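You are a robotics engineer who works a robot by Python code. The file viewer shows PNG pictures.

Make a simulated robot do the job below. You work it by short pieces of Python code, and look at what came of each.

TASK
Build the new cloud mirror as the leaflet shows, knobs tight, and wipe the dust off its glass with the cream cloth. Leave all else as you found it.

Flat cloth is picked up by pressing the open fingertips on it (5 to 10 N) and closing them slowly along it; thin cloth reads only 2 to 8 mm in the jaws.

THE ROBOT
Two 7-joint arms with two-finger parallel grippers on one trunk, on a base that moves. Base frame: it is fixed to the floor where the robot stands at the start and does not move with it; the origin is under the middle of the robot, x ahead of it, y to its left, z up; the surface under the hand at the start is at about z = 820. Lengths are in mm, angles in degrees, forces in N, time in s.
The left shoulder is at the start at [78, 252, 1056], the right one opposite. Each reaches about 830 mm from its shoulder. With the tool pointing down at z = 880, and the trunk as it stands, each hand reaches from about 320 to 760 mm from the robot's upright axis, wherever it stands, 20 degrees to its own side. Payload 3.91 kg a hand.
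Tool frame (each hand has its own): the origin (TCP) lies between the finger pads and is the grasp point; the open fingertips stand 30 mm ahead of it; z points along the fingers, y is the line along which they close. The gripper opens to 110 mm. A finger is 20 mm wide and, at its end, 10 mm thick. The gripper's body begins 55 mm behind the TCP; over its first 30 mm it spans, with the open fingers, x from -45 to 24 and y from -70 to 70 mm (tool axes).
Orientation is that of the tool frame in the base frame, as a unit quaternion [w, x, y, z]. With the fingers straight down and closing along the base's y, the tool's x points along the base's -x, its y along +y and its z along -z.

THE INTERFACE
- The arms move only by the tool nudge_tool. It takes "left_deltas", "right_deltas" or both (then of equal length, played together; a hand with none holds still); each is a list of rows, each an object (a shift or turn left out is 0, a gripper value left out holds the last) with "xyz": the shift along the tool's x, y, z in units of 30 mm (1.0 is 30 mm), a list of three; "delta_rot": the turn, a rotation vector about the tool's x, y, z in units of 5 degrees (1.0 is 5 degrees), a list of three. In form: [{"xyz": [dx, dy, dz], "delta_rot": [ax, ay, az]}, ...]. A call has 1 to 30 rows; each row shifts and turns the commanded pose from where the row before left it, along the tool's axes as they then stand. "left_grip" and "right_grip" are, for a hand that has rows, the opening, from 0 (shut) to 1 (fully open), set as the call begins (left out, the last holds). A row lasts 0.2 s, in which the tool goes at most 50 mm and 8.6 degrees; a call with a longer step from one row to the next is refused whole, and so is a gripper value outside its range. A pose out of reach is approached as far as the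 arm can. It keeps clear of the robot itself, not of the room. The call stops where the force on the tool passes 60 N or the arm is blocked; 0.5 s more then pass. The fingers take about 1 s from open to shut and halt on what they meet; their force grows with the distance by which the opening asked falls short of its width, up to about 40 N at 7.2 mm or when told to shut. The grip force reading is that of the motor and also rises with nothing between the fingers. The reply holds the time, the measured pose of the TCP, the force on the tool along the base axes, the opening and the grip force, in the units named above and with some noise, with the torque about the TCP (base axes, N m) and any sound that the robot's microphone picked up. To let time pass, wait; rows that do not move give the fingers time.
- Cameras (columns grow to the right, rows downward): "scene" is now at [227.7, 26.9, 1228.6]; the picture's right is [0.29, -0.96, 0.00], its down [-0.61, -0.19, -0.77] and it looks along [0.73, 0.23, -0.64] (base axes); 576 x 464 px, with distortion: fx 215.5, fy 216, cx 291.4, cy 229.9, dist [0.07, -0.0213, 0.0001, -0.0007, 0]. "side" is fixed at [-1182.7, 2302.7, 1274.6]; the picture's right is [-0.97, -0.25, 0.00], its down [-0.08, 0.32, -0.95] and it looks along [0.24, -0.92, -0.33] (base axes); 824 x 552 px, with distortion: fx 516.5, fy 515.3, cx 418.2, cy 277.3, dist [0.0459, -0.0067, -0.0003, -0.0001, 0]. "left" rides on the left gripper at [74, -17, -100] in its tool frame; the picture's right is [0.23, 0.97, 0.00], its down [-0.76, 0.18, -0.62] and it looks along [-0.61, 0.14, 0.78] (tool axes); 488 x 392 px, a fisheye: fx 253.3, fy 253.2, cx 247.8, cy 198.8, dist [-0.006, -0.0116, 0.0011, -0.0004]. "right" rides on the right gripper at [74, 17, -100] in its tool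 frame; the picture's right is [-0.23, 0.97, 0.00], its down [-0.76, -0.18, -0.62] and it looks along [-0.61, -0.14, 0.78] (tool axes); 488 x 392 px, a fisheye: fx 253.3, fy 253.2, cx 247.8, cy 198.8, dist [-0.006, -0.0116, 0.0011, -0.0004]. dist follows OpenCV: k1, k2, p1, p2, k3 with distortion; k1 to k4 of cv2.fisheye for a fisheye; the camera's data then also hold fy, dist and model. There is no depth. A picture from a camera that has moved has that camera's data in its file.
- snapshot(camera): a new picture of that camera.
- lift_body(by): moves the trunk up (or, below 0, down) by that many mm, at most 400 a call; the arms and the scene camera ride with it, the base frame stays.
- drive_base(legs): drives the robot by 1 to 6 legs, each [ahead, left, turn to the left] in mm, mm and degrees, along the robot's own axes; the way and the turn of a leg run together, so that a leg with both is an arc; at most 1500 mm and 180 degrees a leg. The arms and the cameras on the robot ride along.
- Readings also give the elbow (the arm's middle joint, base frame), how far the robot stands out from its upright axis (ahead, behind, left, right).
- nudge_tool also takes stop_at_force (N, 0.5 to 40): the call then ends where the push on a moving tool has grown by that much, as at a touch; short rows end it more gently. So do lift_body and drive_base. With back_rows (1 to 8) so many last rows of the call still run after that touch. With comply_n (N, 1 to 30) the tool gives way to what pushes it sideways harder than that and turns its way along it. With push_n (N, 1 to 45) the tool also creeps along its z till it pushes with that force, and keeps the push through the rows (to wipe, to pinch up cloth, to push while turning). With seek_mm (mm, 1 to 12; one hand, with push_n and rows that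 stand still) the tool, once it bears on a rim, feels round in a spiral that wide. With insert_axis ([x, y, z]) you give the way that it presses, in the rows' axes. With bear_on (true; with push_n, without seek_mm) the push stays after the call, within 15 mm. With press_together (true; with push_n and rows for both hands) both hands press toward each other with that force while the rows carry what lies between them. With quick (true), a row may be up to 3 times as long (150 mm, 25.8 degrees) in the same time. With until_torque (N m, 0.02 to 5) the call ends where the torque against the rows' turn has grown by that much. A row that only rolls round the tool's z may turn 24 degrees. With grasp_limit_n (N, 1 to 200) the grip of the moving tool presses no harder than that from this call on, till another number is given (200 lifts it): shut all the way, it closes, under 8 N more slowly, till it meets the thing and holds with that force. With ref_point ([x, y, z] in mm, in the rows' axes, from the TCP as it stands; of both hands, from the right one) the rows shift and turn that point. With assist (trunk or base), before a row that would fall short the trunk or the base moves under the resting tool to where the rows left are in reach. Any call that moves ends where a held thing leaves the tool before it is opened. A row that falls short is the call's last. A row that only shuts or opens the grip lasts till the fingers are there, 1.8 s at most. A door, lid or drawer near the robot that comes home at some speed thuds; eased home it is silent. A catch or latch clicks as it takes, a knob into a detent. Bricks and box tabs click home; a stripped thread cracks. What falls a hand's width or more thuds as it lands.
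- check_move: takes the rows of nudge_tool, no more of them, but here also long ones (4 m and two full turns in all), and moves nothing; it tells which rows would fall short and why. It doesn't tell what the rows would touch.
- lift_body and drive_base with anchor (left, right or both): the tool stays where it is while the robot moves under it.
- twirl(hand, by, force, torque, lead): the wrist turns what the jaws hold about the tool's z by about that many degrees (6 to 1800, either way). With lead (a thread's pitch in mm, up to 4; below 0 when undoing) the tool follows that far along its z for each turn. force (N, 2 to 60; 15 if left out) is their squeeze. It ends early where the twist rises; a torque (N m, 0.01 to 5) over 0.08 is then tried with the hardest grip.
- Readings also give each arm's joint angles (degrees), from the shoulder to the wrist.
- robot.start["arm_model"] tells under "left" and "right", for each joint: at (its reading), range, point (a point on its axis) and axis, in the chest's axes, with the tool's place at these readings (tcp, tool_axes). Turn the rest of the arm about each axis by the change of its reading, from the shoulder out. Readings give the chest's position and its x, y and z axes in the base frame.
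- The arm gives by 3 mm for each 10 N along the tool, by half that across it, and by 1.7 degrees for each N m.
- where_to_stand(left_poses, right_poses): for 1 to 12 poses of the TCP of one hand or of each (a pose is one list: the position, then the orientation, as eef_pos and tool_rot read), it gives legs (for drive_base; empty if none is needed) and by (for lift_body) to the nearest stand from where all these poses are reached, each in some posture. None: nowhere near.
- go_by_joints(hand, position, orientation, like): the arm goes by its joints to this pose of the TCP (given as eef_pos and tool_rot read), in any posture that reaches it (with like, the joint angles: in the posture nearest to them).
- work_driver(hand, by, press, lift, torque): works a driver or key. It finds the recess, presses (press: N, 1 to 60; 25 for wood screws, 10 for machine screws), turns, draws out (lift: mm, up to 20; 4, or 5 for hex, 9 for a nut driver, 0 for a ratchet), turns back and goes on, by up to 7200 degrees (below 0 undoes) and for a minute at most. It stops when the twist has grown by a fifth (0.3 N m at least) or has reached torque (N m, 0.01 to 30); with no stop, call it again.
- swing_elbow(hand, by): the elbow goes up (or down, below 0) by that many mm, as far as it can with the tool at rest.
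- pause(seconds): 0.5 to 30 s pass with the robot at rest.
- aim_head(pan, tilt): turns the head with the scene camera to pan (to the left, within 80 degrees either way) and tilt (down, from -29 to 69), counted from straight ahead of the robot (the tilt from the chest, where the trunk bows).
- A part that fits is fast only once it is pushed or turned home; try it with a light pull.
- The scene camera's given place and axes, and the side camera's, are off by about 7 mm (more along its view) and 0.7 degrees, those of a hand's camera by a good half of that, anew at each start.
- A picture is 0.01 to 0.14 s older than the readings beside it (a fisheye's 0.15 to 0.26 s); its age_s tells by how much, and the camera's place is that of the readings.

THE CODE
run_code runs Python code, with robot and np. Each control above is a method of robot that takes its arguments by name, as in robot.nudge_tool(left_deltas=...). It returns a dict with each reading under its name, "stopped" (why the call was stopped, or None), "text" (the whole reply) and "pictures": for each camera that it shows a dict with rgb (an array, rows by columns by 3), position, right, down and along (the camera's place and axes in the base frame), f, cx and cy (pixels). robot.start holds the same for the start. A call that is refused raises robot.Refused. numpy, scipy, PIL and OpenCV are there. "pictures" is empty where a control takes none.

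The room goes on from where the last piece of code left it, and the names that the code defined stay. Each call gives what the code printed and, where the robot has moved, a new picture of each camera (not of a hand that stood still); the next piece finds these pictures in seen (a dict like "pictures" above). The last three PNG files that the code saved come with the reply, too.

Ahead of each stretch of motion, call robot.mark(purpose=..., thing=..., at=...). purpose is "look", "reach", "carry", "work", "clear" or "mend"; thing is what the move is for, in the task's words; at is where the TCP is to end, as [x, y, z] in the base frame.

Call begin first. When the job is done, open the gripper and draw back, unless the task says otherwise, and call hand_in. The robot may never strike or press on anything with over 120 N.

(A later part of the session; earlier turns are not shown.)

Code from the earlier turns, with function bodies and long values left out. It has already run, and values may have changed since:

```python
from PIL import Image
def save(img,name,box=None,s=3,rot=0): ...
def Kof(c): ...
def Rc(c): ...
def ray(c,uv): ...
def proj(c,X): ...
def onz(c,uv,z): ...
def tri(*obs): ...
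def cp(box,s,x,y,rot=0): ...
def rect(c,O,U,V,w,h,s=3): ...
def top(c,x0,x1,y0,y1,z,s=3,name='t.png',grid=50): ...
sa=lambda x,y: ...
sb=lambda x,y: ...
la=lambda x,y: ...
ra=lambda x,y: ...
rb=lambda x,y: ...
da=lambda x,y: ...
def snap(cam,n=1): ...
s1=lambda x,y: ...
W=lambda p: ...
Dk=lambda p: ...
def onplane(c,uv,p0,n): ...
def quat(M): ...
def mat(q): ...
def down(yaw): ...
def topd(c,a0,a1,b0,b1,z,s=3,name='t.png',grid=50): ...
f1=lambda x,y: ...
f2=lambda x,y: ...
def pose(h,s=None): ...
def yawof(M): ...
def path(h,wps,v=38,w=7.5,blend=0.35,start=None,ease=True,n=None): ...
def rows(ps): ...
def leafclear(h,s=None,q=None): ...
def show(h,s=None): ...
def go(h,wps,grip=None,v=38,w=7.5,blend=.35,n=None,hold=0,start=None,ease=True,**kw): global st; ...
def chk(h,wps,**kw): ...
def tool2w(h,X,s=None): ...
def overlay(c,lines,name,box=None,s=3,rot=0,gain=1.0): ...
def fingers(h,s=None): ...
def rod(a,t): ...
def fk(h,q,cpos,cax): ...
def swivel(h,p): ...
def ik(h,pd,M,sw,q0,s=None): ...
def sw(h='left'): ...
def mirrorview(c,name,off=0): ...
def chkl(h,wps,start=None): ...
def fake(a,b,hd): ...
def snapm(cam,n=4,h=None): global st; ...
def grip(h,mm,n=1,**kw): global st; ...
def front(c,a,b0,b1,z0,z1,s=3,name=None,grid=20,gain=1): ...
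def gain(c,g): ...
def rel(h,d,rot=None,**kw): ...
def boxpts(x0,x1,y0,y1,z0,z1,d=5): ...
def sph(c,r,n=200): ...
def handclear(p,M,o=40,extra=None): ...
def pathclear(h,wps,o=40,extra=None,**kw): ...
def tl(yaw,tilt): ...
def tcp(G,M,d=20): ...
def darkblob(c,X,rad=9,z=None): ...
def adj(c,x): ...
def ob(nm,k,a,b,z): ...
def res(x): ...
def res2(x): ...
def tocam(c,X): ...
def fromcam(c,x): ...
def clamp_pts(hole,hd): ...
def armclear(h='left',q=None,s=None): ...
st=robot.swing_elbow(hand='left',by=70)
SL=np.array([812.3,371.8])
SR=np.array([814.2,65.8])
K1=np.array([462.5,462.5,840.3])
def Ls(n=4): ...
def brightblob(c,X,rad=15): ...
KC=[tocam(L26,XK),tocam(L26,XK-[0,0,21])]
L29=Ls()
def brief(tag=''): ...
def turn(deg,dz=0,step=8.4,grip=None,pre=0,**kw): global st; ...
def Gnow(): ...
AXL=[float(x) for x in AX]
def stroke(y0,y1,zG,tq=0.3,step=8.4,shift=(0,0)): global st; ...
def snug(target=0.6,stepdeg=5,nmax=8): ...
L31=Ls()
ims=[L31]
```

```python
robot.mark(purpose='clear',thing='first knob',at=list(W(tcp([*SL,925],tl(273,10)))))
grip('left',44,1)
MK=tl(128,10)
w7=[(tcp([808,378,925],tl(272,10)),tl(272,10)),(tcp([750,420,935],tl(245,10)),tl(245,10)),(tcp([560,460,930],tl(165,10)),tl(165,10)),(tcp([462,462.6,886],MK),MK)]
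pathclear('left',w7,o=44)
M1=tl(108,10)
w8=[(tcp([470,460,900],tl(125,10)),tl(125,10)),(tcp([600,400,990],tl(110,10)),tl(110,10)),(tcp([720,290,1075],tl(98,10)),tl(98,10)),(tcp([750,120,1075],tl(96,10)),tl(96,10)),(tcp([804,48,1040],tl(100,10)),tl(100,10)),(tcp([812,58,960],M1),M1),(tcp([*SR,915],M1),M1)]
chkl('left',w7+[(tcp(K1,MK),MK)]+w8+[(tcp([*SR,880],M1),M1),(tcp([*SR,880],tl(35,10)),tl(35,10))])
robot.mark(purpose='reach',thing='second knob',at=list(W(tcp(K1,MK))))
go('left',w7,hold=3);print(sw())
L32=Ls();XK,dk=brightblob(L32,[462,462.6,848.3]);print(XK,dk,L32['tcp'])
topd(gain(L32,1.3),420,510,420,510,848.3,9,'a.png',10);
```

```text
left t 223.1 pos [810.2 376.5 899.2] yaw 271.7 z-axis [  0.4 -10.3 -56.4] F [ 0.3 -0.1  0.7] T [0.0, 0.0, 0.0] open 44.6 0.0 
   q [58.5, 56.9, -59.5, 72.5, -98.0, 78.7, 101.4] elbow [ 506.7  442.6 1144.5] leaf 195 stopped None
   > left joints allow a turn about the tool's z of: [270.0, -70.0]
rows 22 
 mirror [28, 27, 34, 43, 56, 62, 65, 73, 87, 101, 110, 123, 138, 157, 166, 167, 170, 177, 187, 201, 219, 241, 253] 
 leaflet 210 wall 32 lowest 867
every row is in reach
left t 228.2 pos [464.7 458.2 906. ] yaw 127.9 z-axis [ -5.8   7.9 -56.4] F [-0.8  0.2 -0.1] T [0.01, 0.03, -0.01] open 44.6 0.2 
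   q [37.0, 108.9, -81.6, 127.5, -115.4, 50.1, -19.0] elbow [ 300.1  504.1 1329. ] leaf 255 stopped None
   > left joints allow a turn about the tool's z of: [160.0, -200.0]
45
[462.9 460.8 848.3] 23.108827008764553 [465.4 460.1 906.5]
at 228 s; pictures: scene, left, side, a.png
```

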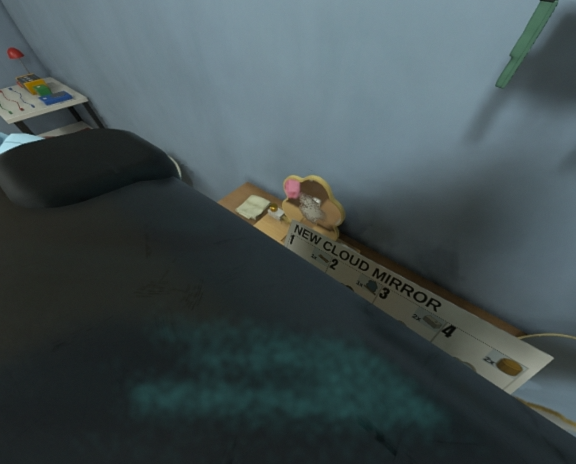

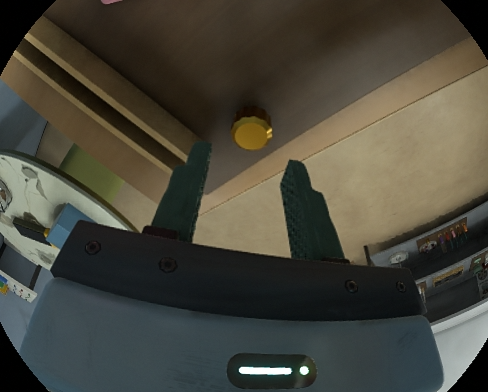

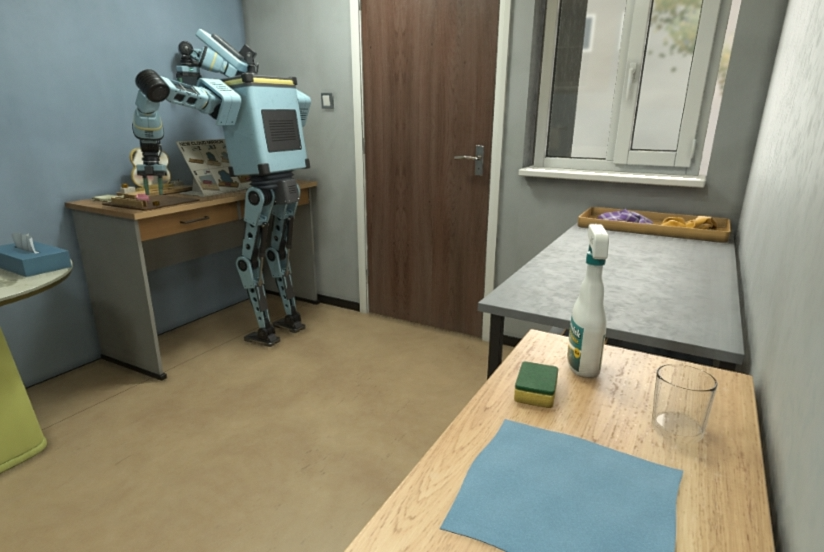

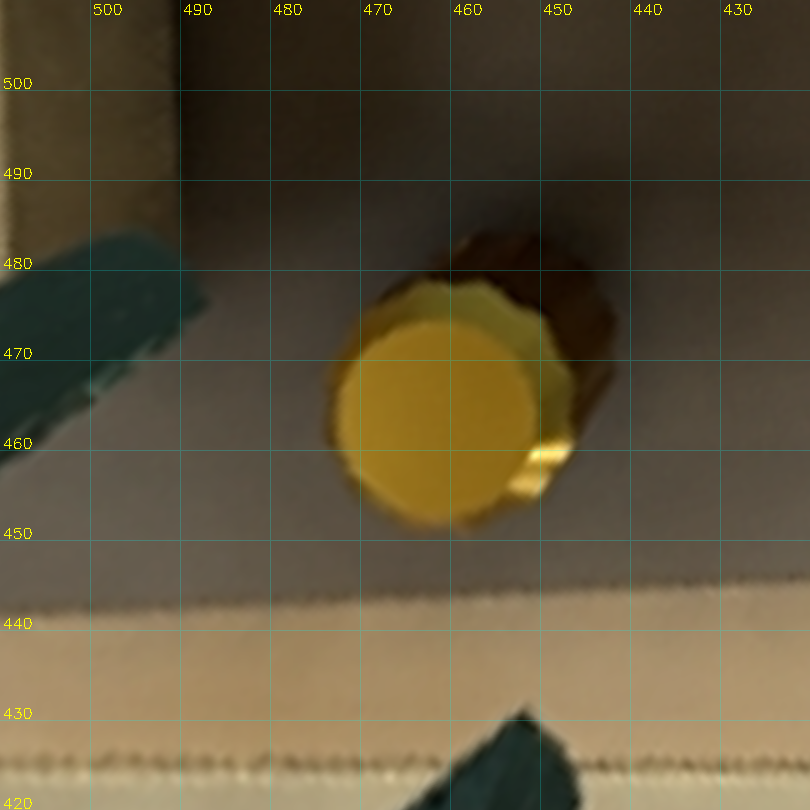

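```python
go('left',[(tcp([463.0,461.7,841.5],MK),MK)],v=14,start=((L32['tcp']+pose('left')[0])/2,pose('left')[1]))
grip('left',0,2)
L33=Ls();st33=st
print([fromcam(L33,x) for x in KC],L33['tcp'])
zt=fromcam(L33,KC[0])[2]
XK,dk=brightblob(L33,[463,461.6,zt]);print(XK,dk)
topd(gain(L33,1.3),430,500,425,495,zt,12,'a.png',10)
pathclear('left',w8,o=28);chkl('left',w8+[(tcp([*SR,880],M1),M1),(tcp([*SR,880],tl(35,10)),tl(35,10))])
```

```text
left t 229.6 pos [465.1 459.8 859. ] yaw 128.0 z-axis [ -6.3   7.6 -56.4] F [-0.2 -0.4  0.6] T [0.02, 0.01, 0.01] open 44.6 0.0 
   q [34.9, 102.0, -84.3, 121.7, -119.9, 47.5, -15.9] elbow [ 322.2  511.2 1296.7] leaf 248 stopped None
   > left joints allow a turn about the tool's z of: [160.0, -190.0]
left t 230.8 pos [464.9 459.6 859.3] yaw 128.0 z-axis [ -6.3   7.6 -56.4] F [ 0.1 -0.8  1.1] T [-0.04, 0.05, -0.01] open 26.8 40.2 
   q [34.9, 102.1, -84.3, 121.7, -119.8, 47.6, -16.0] elbow [ 322.2  511.2 1296.7] leaf 248 stopped None
   > left joints allow a turn about the tool's z of: [160.0, -190.0]
[array([463.6, 463.7, 848.6]), array([463.4, 463.7, 827.6])] [465.5 460.8 860.2]
[465.3 462.  848.6] 21.95914638148103
rows 23 
 mirror [251, 251, 245, 225, 200, 177, 157, 139, 126, 110, 99, 79, 64, 51, 44, 39, 42, 46, 47, 55, 48, 41, 32, 20] 
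 leaflet 52 wall 16 lowest 827
every row is in reach
at 231 s; pictures: scene, left, side, a.png
```

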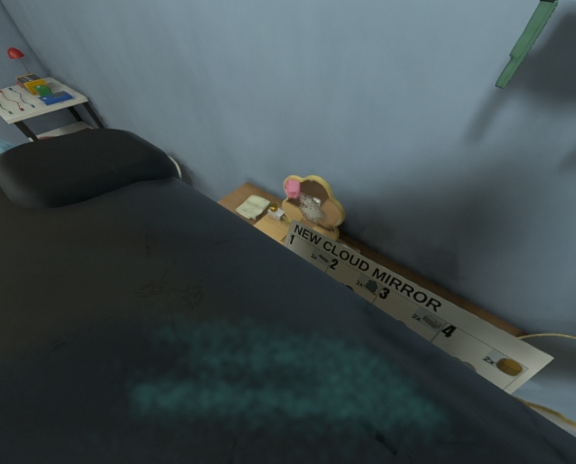

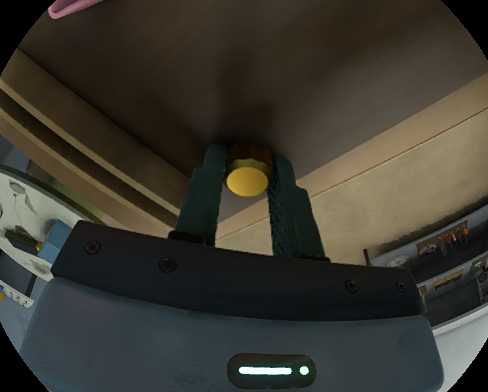

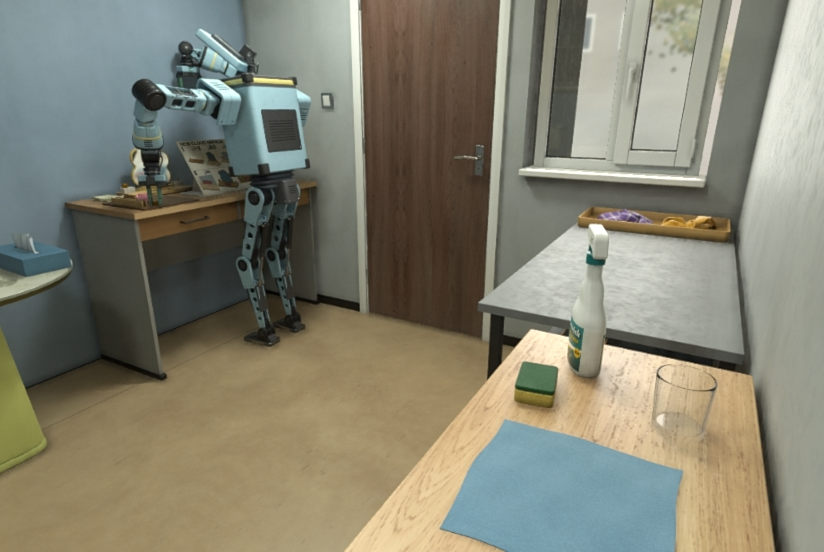

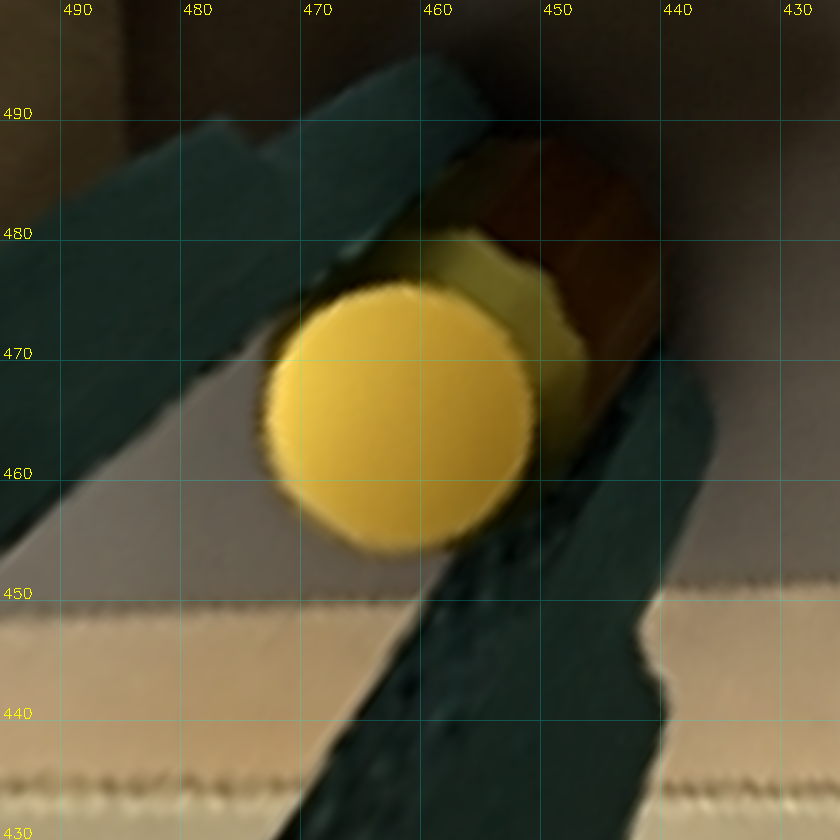

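```python
XK,dk=brightblob(L33,[464,463,847.2]);print(XK,dk)
KC=[tocam(L33,XK),tocam(L33,XK-[0,0,21])]
robot.mark(purpose='carry',thing='second knob',at=list(W(tcp([*SR,884],M1))))
go('left',w8,v=34,hold=3);print(sw(),armclear())
L34=Ls();st34=st
print([fromcam(L34,x) for x in KC],Dk(L34['position']),L34['tcp'])
topd(gain(L34,1.7),775,855,30,115,865.5,11,'a.png',10)
for s_ in (sw(),sw()+10,70,60,50):
    o=[]
    for y in (35,70,108):
        q,ok,m=ik('left',tcp([*SR,881],tl(y,10)),tl(y,10),s_,st['left_joint angles']);o.append((armclear(q=q),round(m)))
    print(s_,o)
```

```text
[464.3 462.9 847.2] 22.248758185142066
left t 236.9 pos [814.7  63.5 933.5] yaw 108.2 z-axis [ -3.4   9.7 -56.4] F [ 0.2  0.5 -1.3] T [-0.01, 0.01, -0.03] open 26.8 39.8 
   q [86.0, 22.1, -97.0, 80.5, -100.7, 87.3, -11.4] elbow [ 651.9  275.3 1192.2] leaf 49 stopped None
   > left joints allow a turn about the tool's z of: [160.0, -200.0]
88 (55, 48)
[array([815.2,  66.7, 920.8]), array([815.3,  66.8, 899.8])] [ 861.2  -19.2 1018.3] [815.6  64.5 934.1]
88 [((43, 12), 38), ((44, 21), 33), ((38, 33), 30)]
98 [((40, -3), 31), ((40, 8), 27), ((34, 18), 24)]
70 [((51, 34), 30), ((55, 44), 30), ((51, 53), 31)]
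60 [((57, 40), 20), ((60, 51), 21), ((57, 62), 22)]
50 [((63, 44), 11), ((65, 55), 12), ((62, 68), 13)]
at 237 s; pictures: scene, left, side, a.png
```

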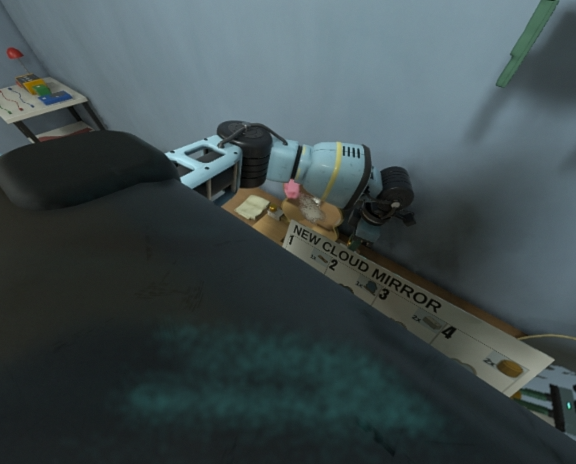

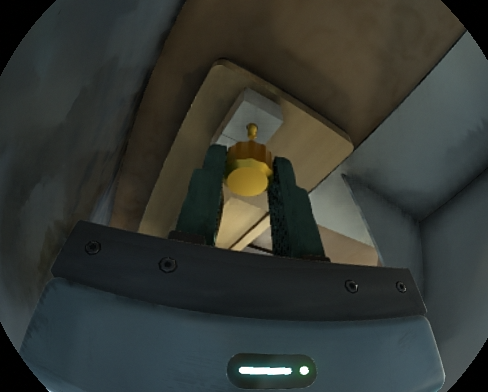

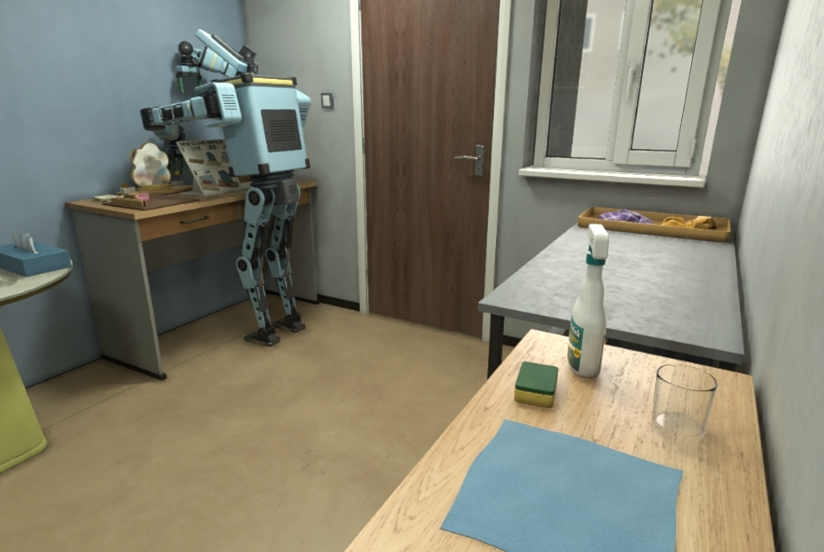

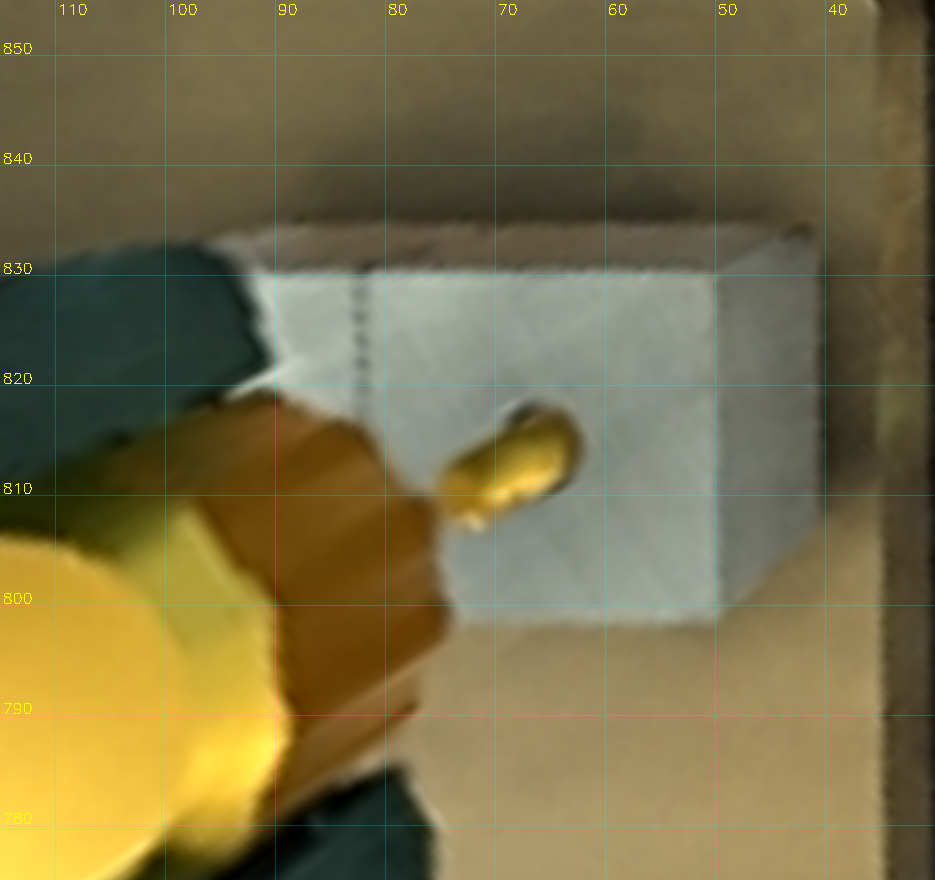

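```python
st=robot.swing_elbow(hand='left',by=95);print(sw())
rel('left',[-1.3,-1.1,-16],v=7,hold=3);print(sw(),armclear())
L35=Ls()
print([fromcam(L35,x) for x in KC],Dk(L35['position']),L35['tcp'])
topd(gain(L35,1.7),775,855,30,115,865.5,11,'a.png',10);
```

```text
54
left t 239.9 pos [815.   63.  917.5] yaw 108.2 z-axis [ -3.4   9.7 -56.4] F [ 1.1  0.1 -1.1] T [0.01, 0.0, 0.0] open 26.8 40.2 
   q [102.4, 14.4, -127.1, 79.3, -78.9, 66.1, -11.4] elbow [ 667.3  237.2 1269.6] leaf 72 stopped None
   > left joints allow a turn about the tool's z of: [160.0, -190.0]
58 (70, 72)
[array([813.3,  66.1, 904.1]), array([813.3,  66.2, 883.1])] [ 859.2  -19.9 1001.5] [813.6  63.8 917.3]
at 240 s; pictures: scene, left, side, a.png
```

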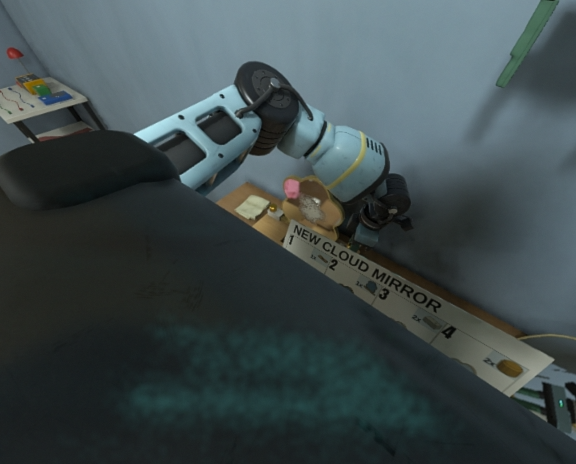

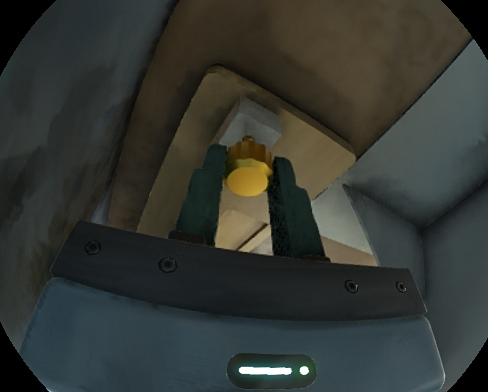

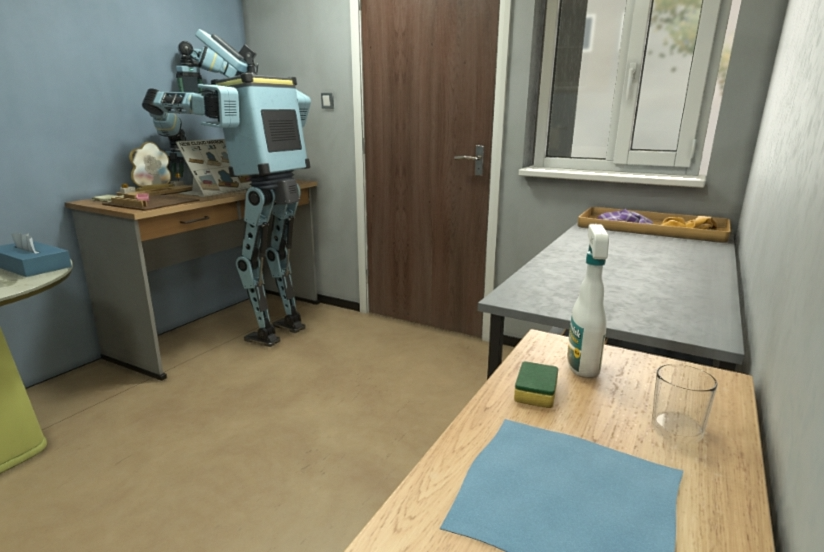

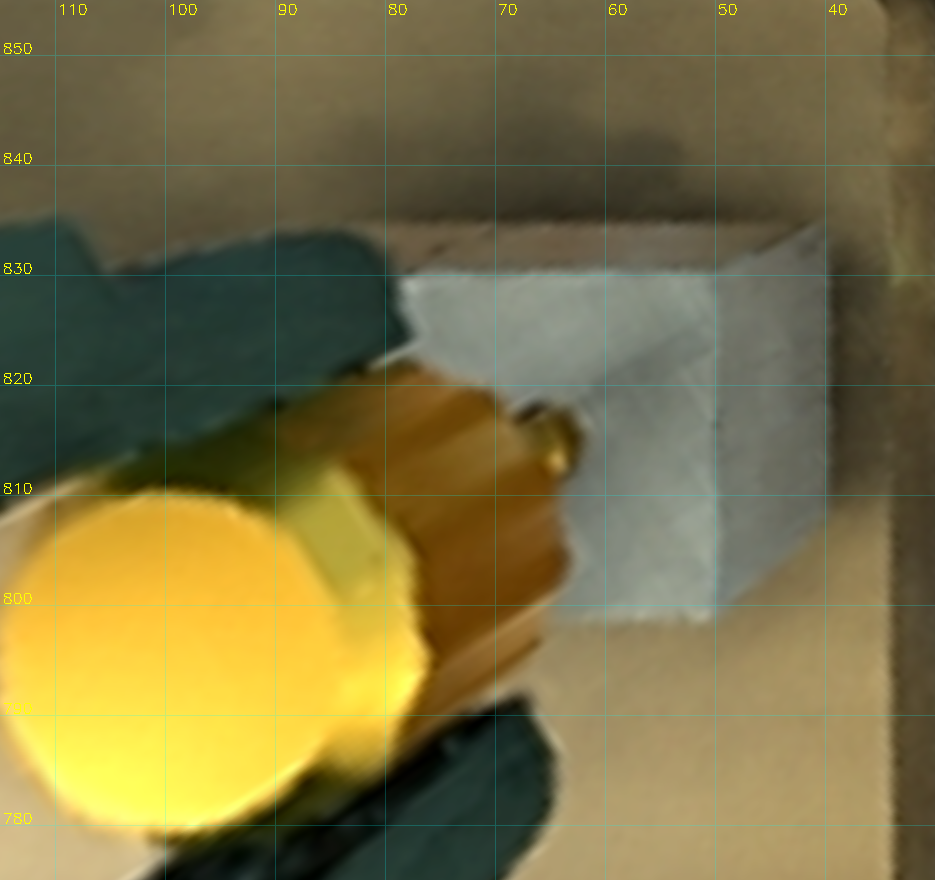

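```python
p,M=pose('left')
go('left',[(p+[0.6,-0.3,-3],M),(p+[0.6,-0.3,-19],M)],v=2,ease=False,stop_at_force=5)
L36=Ls();kb=fromcam(L36,KC[1]);print(kb,L36['tcp'])
REF=[0,0,14.]
if kb[2]<872.5:
    robot.mark(purpose='work',thing='second knob',at=st['left_eef_pos'])
    turn(72,step=7.2,push_n=4,insert_axis=AXL,until_torque=0.3);brief();print(armclear())
    L36=Ls()
save(gain(L36,1.7)['rgb'],'b.png',(170,100,320,230),8)
S8=snap('scene',3);save(gain(S8,1.4)['rgb'],'a.png',(230,90,450,290),6)
R8=snap('right',3);save(gain(R8,1.6)['rgb'],'c.png',(200,0,460,140),5,180)
```

```text
left t 242.0 pos [814.3  62.9 906.2] yaw 108.1 z-axis [ -3.2   9.7 -56.4] F [-0.6  0.2 -0.9] T [0.01, 0.01, -0.01] open 26.8 40.3 
   q [101.2, 14.0, -127.3, 78.2, -79.4, 65.6, -11.6] elbow [ 667.7  234.8 1263.5] leaf 67 stopped stopped in row 8 (left hand): the force on the tool changed by as much as was asked; the commanded pose now lies on the row's line, as far along as the tool got
   > left joints allow a turn about the tool's z of: [160.0, -190.0]
   > stopped in row 8 (left hand): the force on the tool changed by as much as was asked; the commanded pose now lies on the row's line, as far along as the tool got
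[814.   66.2 874.4] [814.7  64.  908.7]
at 242 s; pictures: scene, left, side, b.png, a.png, c.png
```

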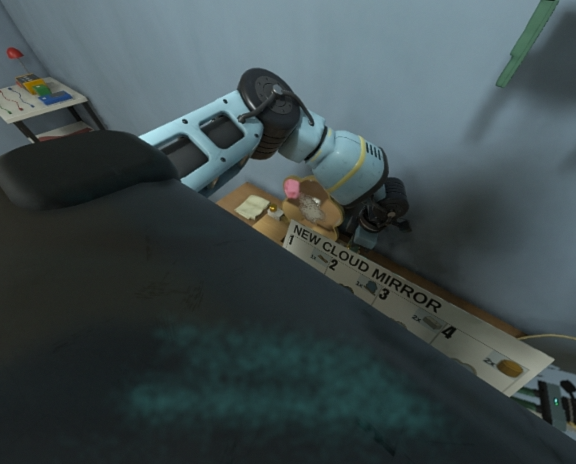

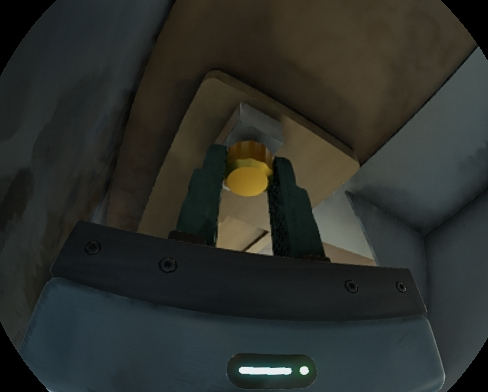

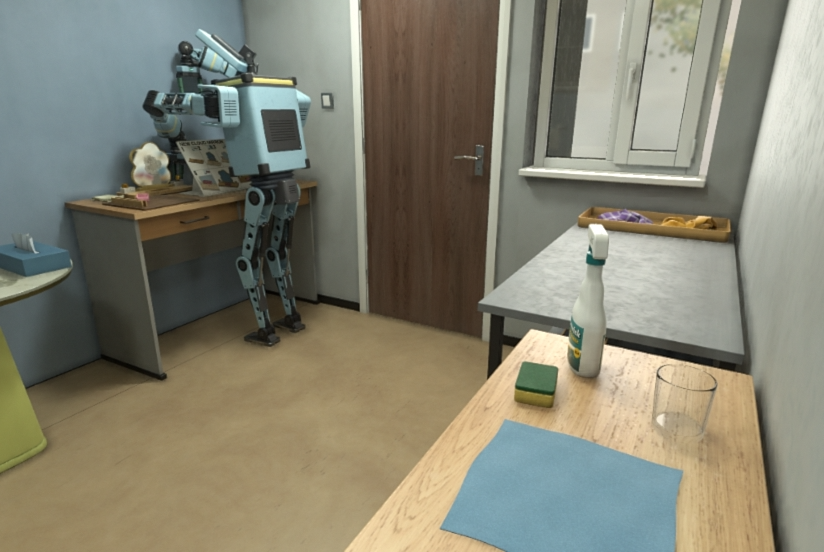

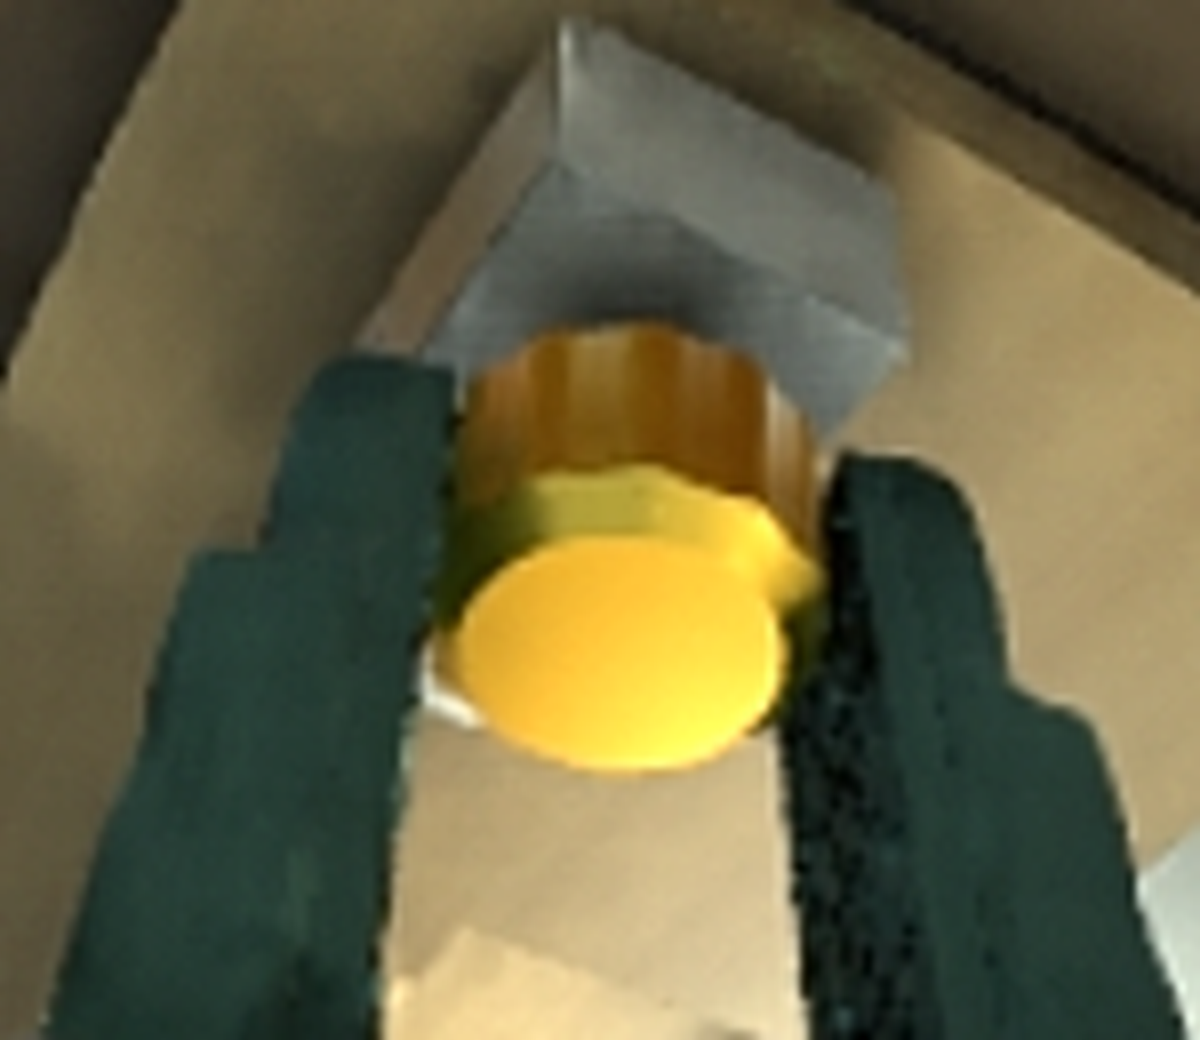

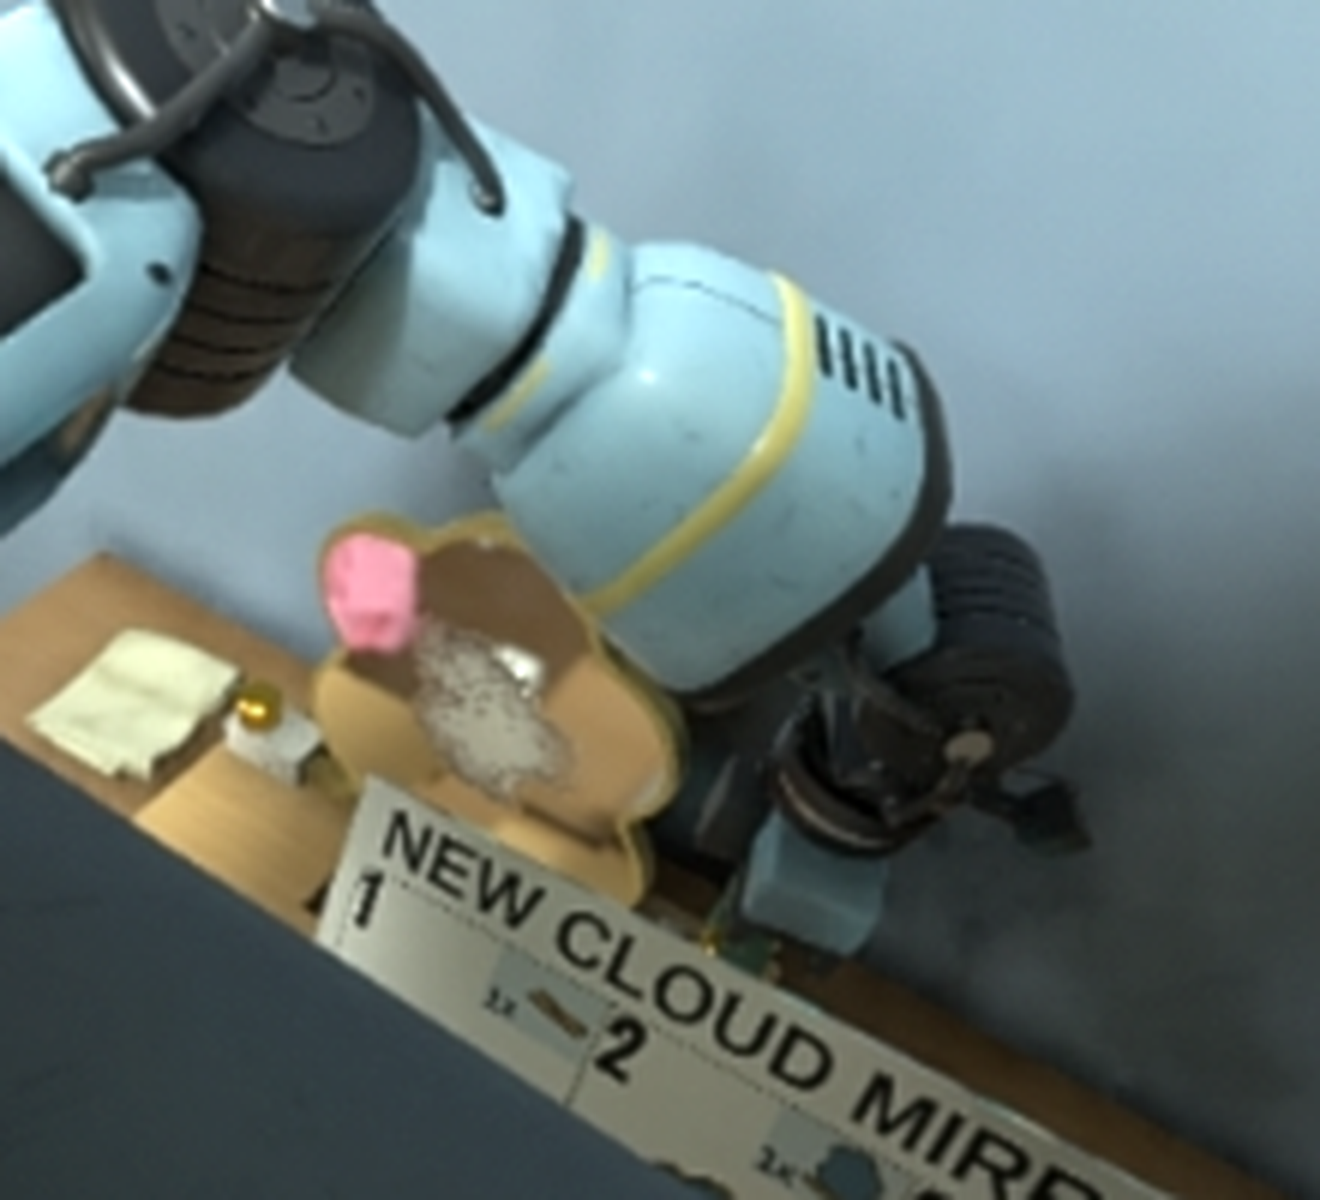

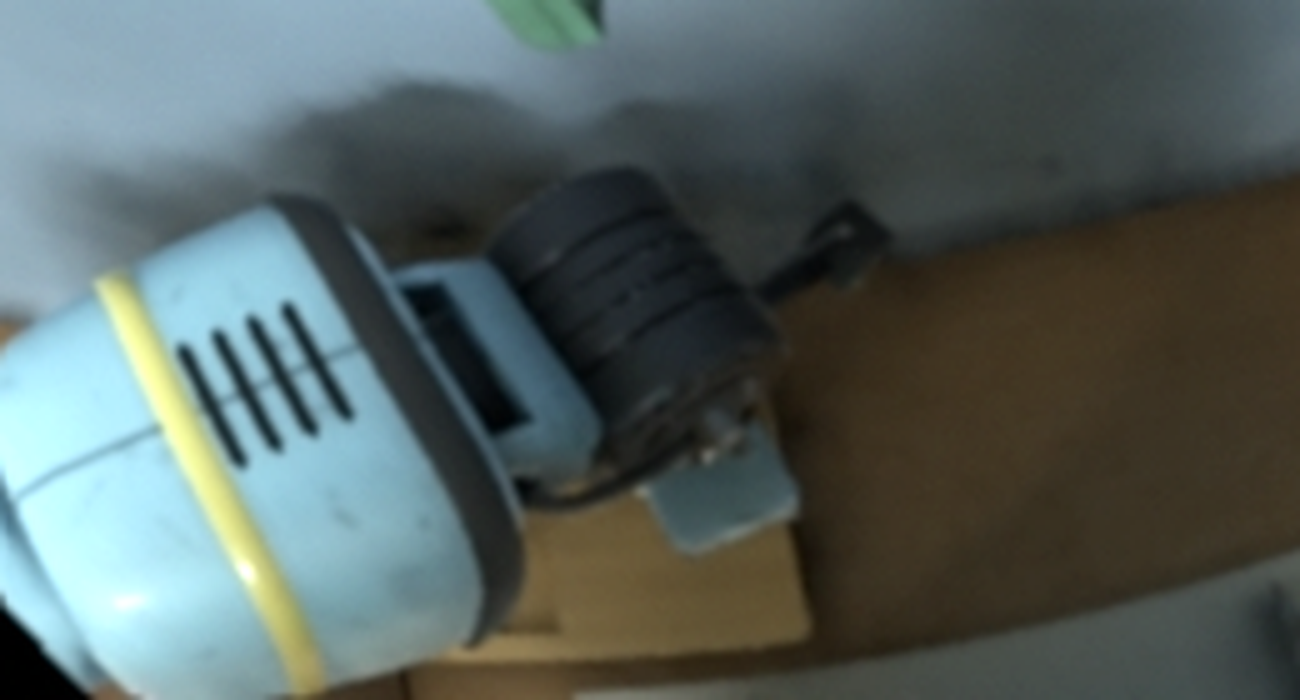

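```python
kt=fromcam(L36,KC[0]);print(kt,brightblob(L36,kt),brightblob(L35,fromcam(L35,KC[0])),Dk(L36['position']))
Image.fromarray(np.hstack([topd(gain(L36,1.7),785,845,35,100,866,11,None,10),topd(gain(L36,1.3),785,845,35,100,kt[2],11,None,10)])).save('a.png')
Image.fromarray(np.hstack([np.array(Image.fromarray(gain(c,1.4)['rgb']).crop((215,125,280,205)).resize((480,590),Image.LANCZOS)) for c in (L35,L36,L29)])).save('b.png')
Image.fromarray(np.hstack([topd(gain(L29,1.1),780,840,335,400,865.5,11,None,10),topd(gain(L29,1.3),780,840,335,400,891,11,None,10)])).save('c.png')
```

```text
[814.   66.1 895.4] (array([813. ,  64.5, 895.4]), np.float64(22.73543242160449)) (array([812.3,  64.4, 904.1]), np.float64(22.78282952291853)) [860.  -19.8 992.9]
at 242 s; pictures: a.png, b.png, c.png
```

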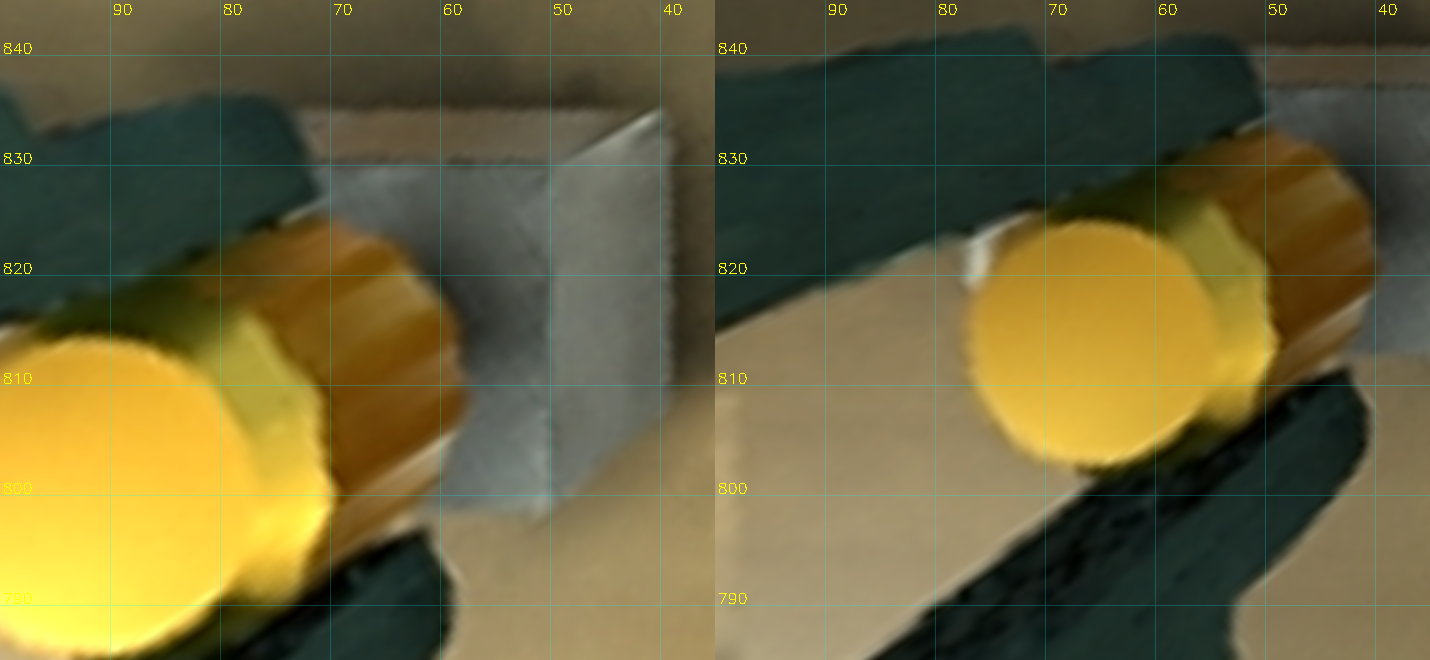

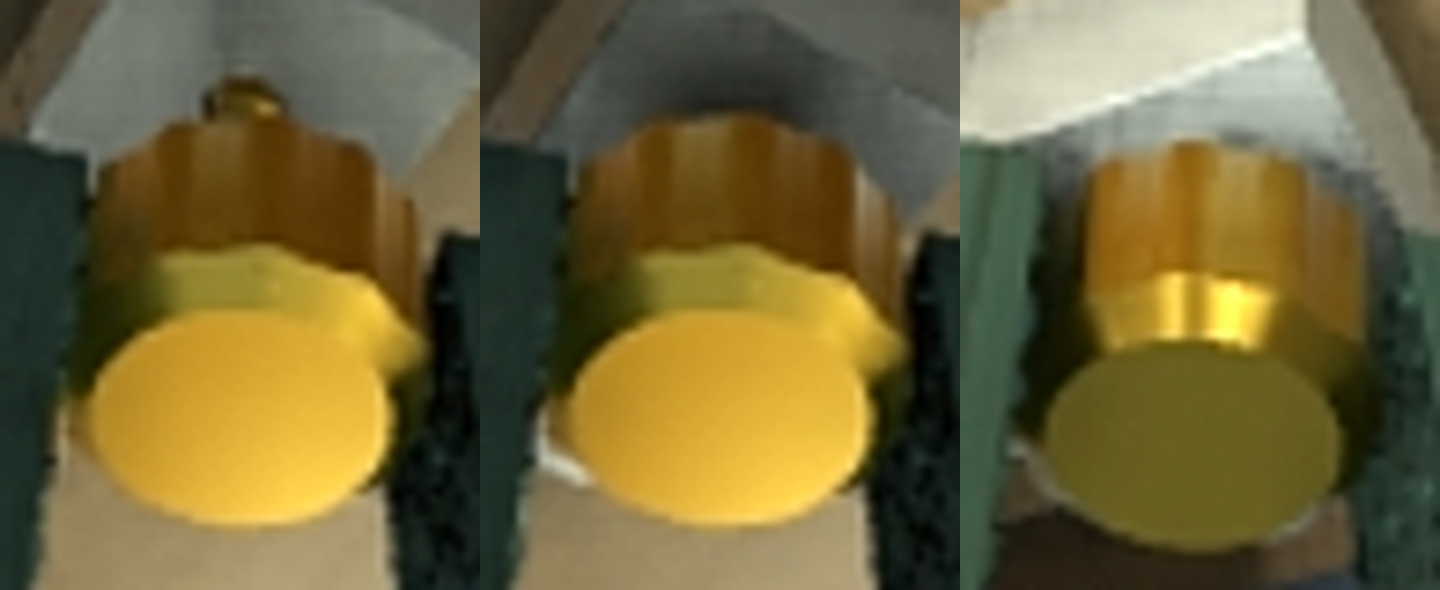

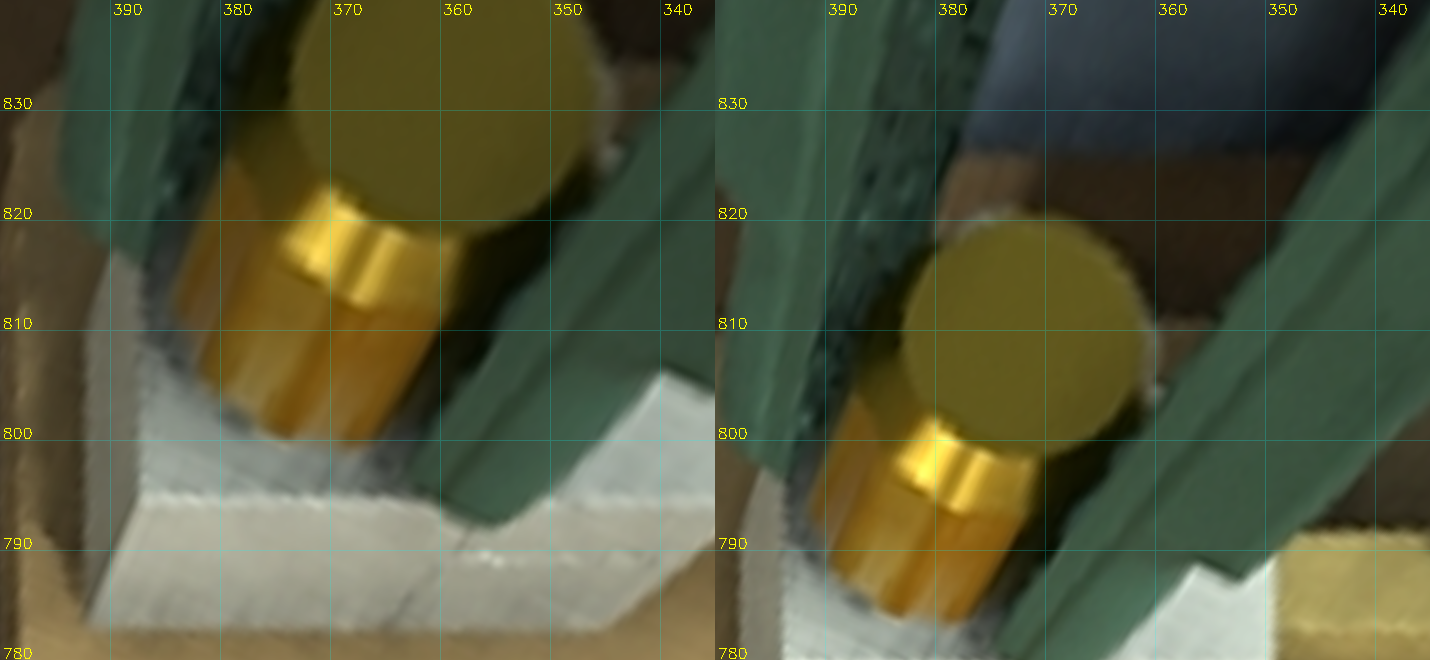

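```python
robot.mark(purpose='work',thing='second knob',at=st['left_eef_pos'])
st=robot.nudge_tool(left_deltas=[{'xyz':[0,0,0]}]*3,push_n=6,seek_mm=2.5,insert_axis=AXL);brief()
L37=Ls();kt=fromcam(L37,KC[0]);print(kt,L37['tcp'],pose('left')[0])
Image.fromarray(np.hstack([topd(gain(L37,1.7),785,845,35,100,866,11,None,10),topd(gain(L37,1.3),785,845,35,100,kt[2],11,None,10)])).save('a.png')
```

```text
t 245.7 G [812.   67.8 883.3] yaw 108.2 up [-0.5  0.4] F [ 0.1  0.4 -0.1] T [-0.0, 0.01, -0.01] o 26.7 40.4 sw 58 ['the left tool went since the first touch: [0.1, 1.6, -5.9]', 'stopped in row 3 (left hand): it sank and bears again, or is held from two sides; the commanded pose is now the measured one']
[813.5  67.3 889.1] [814.   65.1 902.3] [813.1  64.5 902. ]
at 246 s; pictures: scene, left, side, a.png
```

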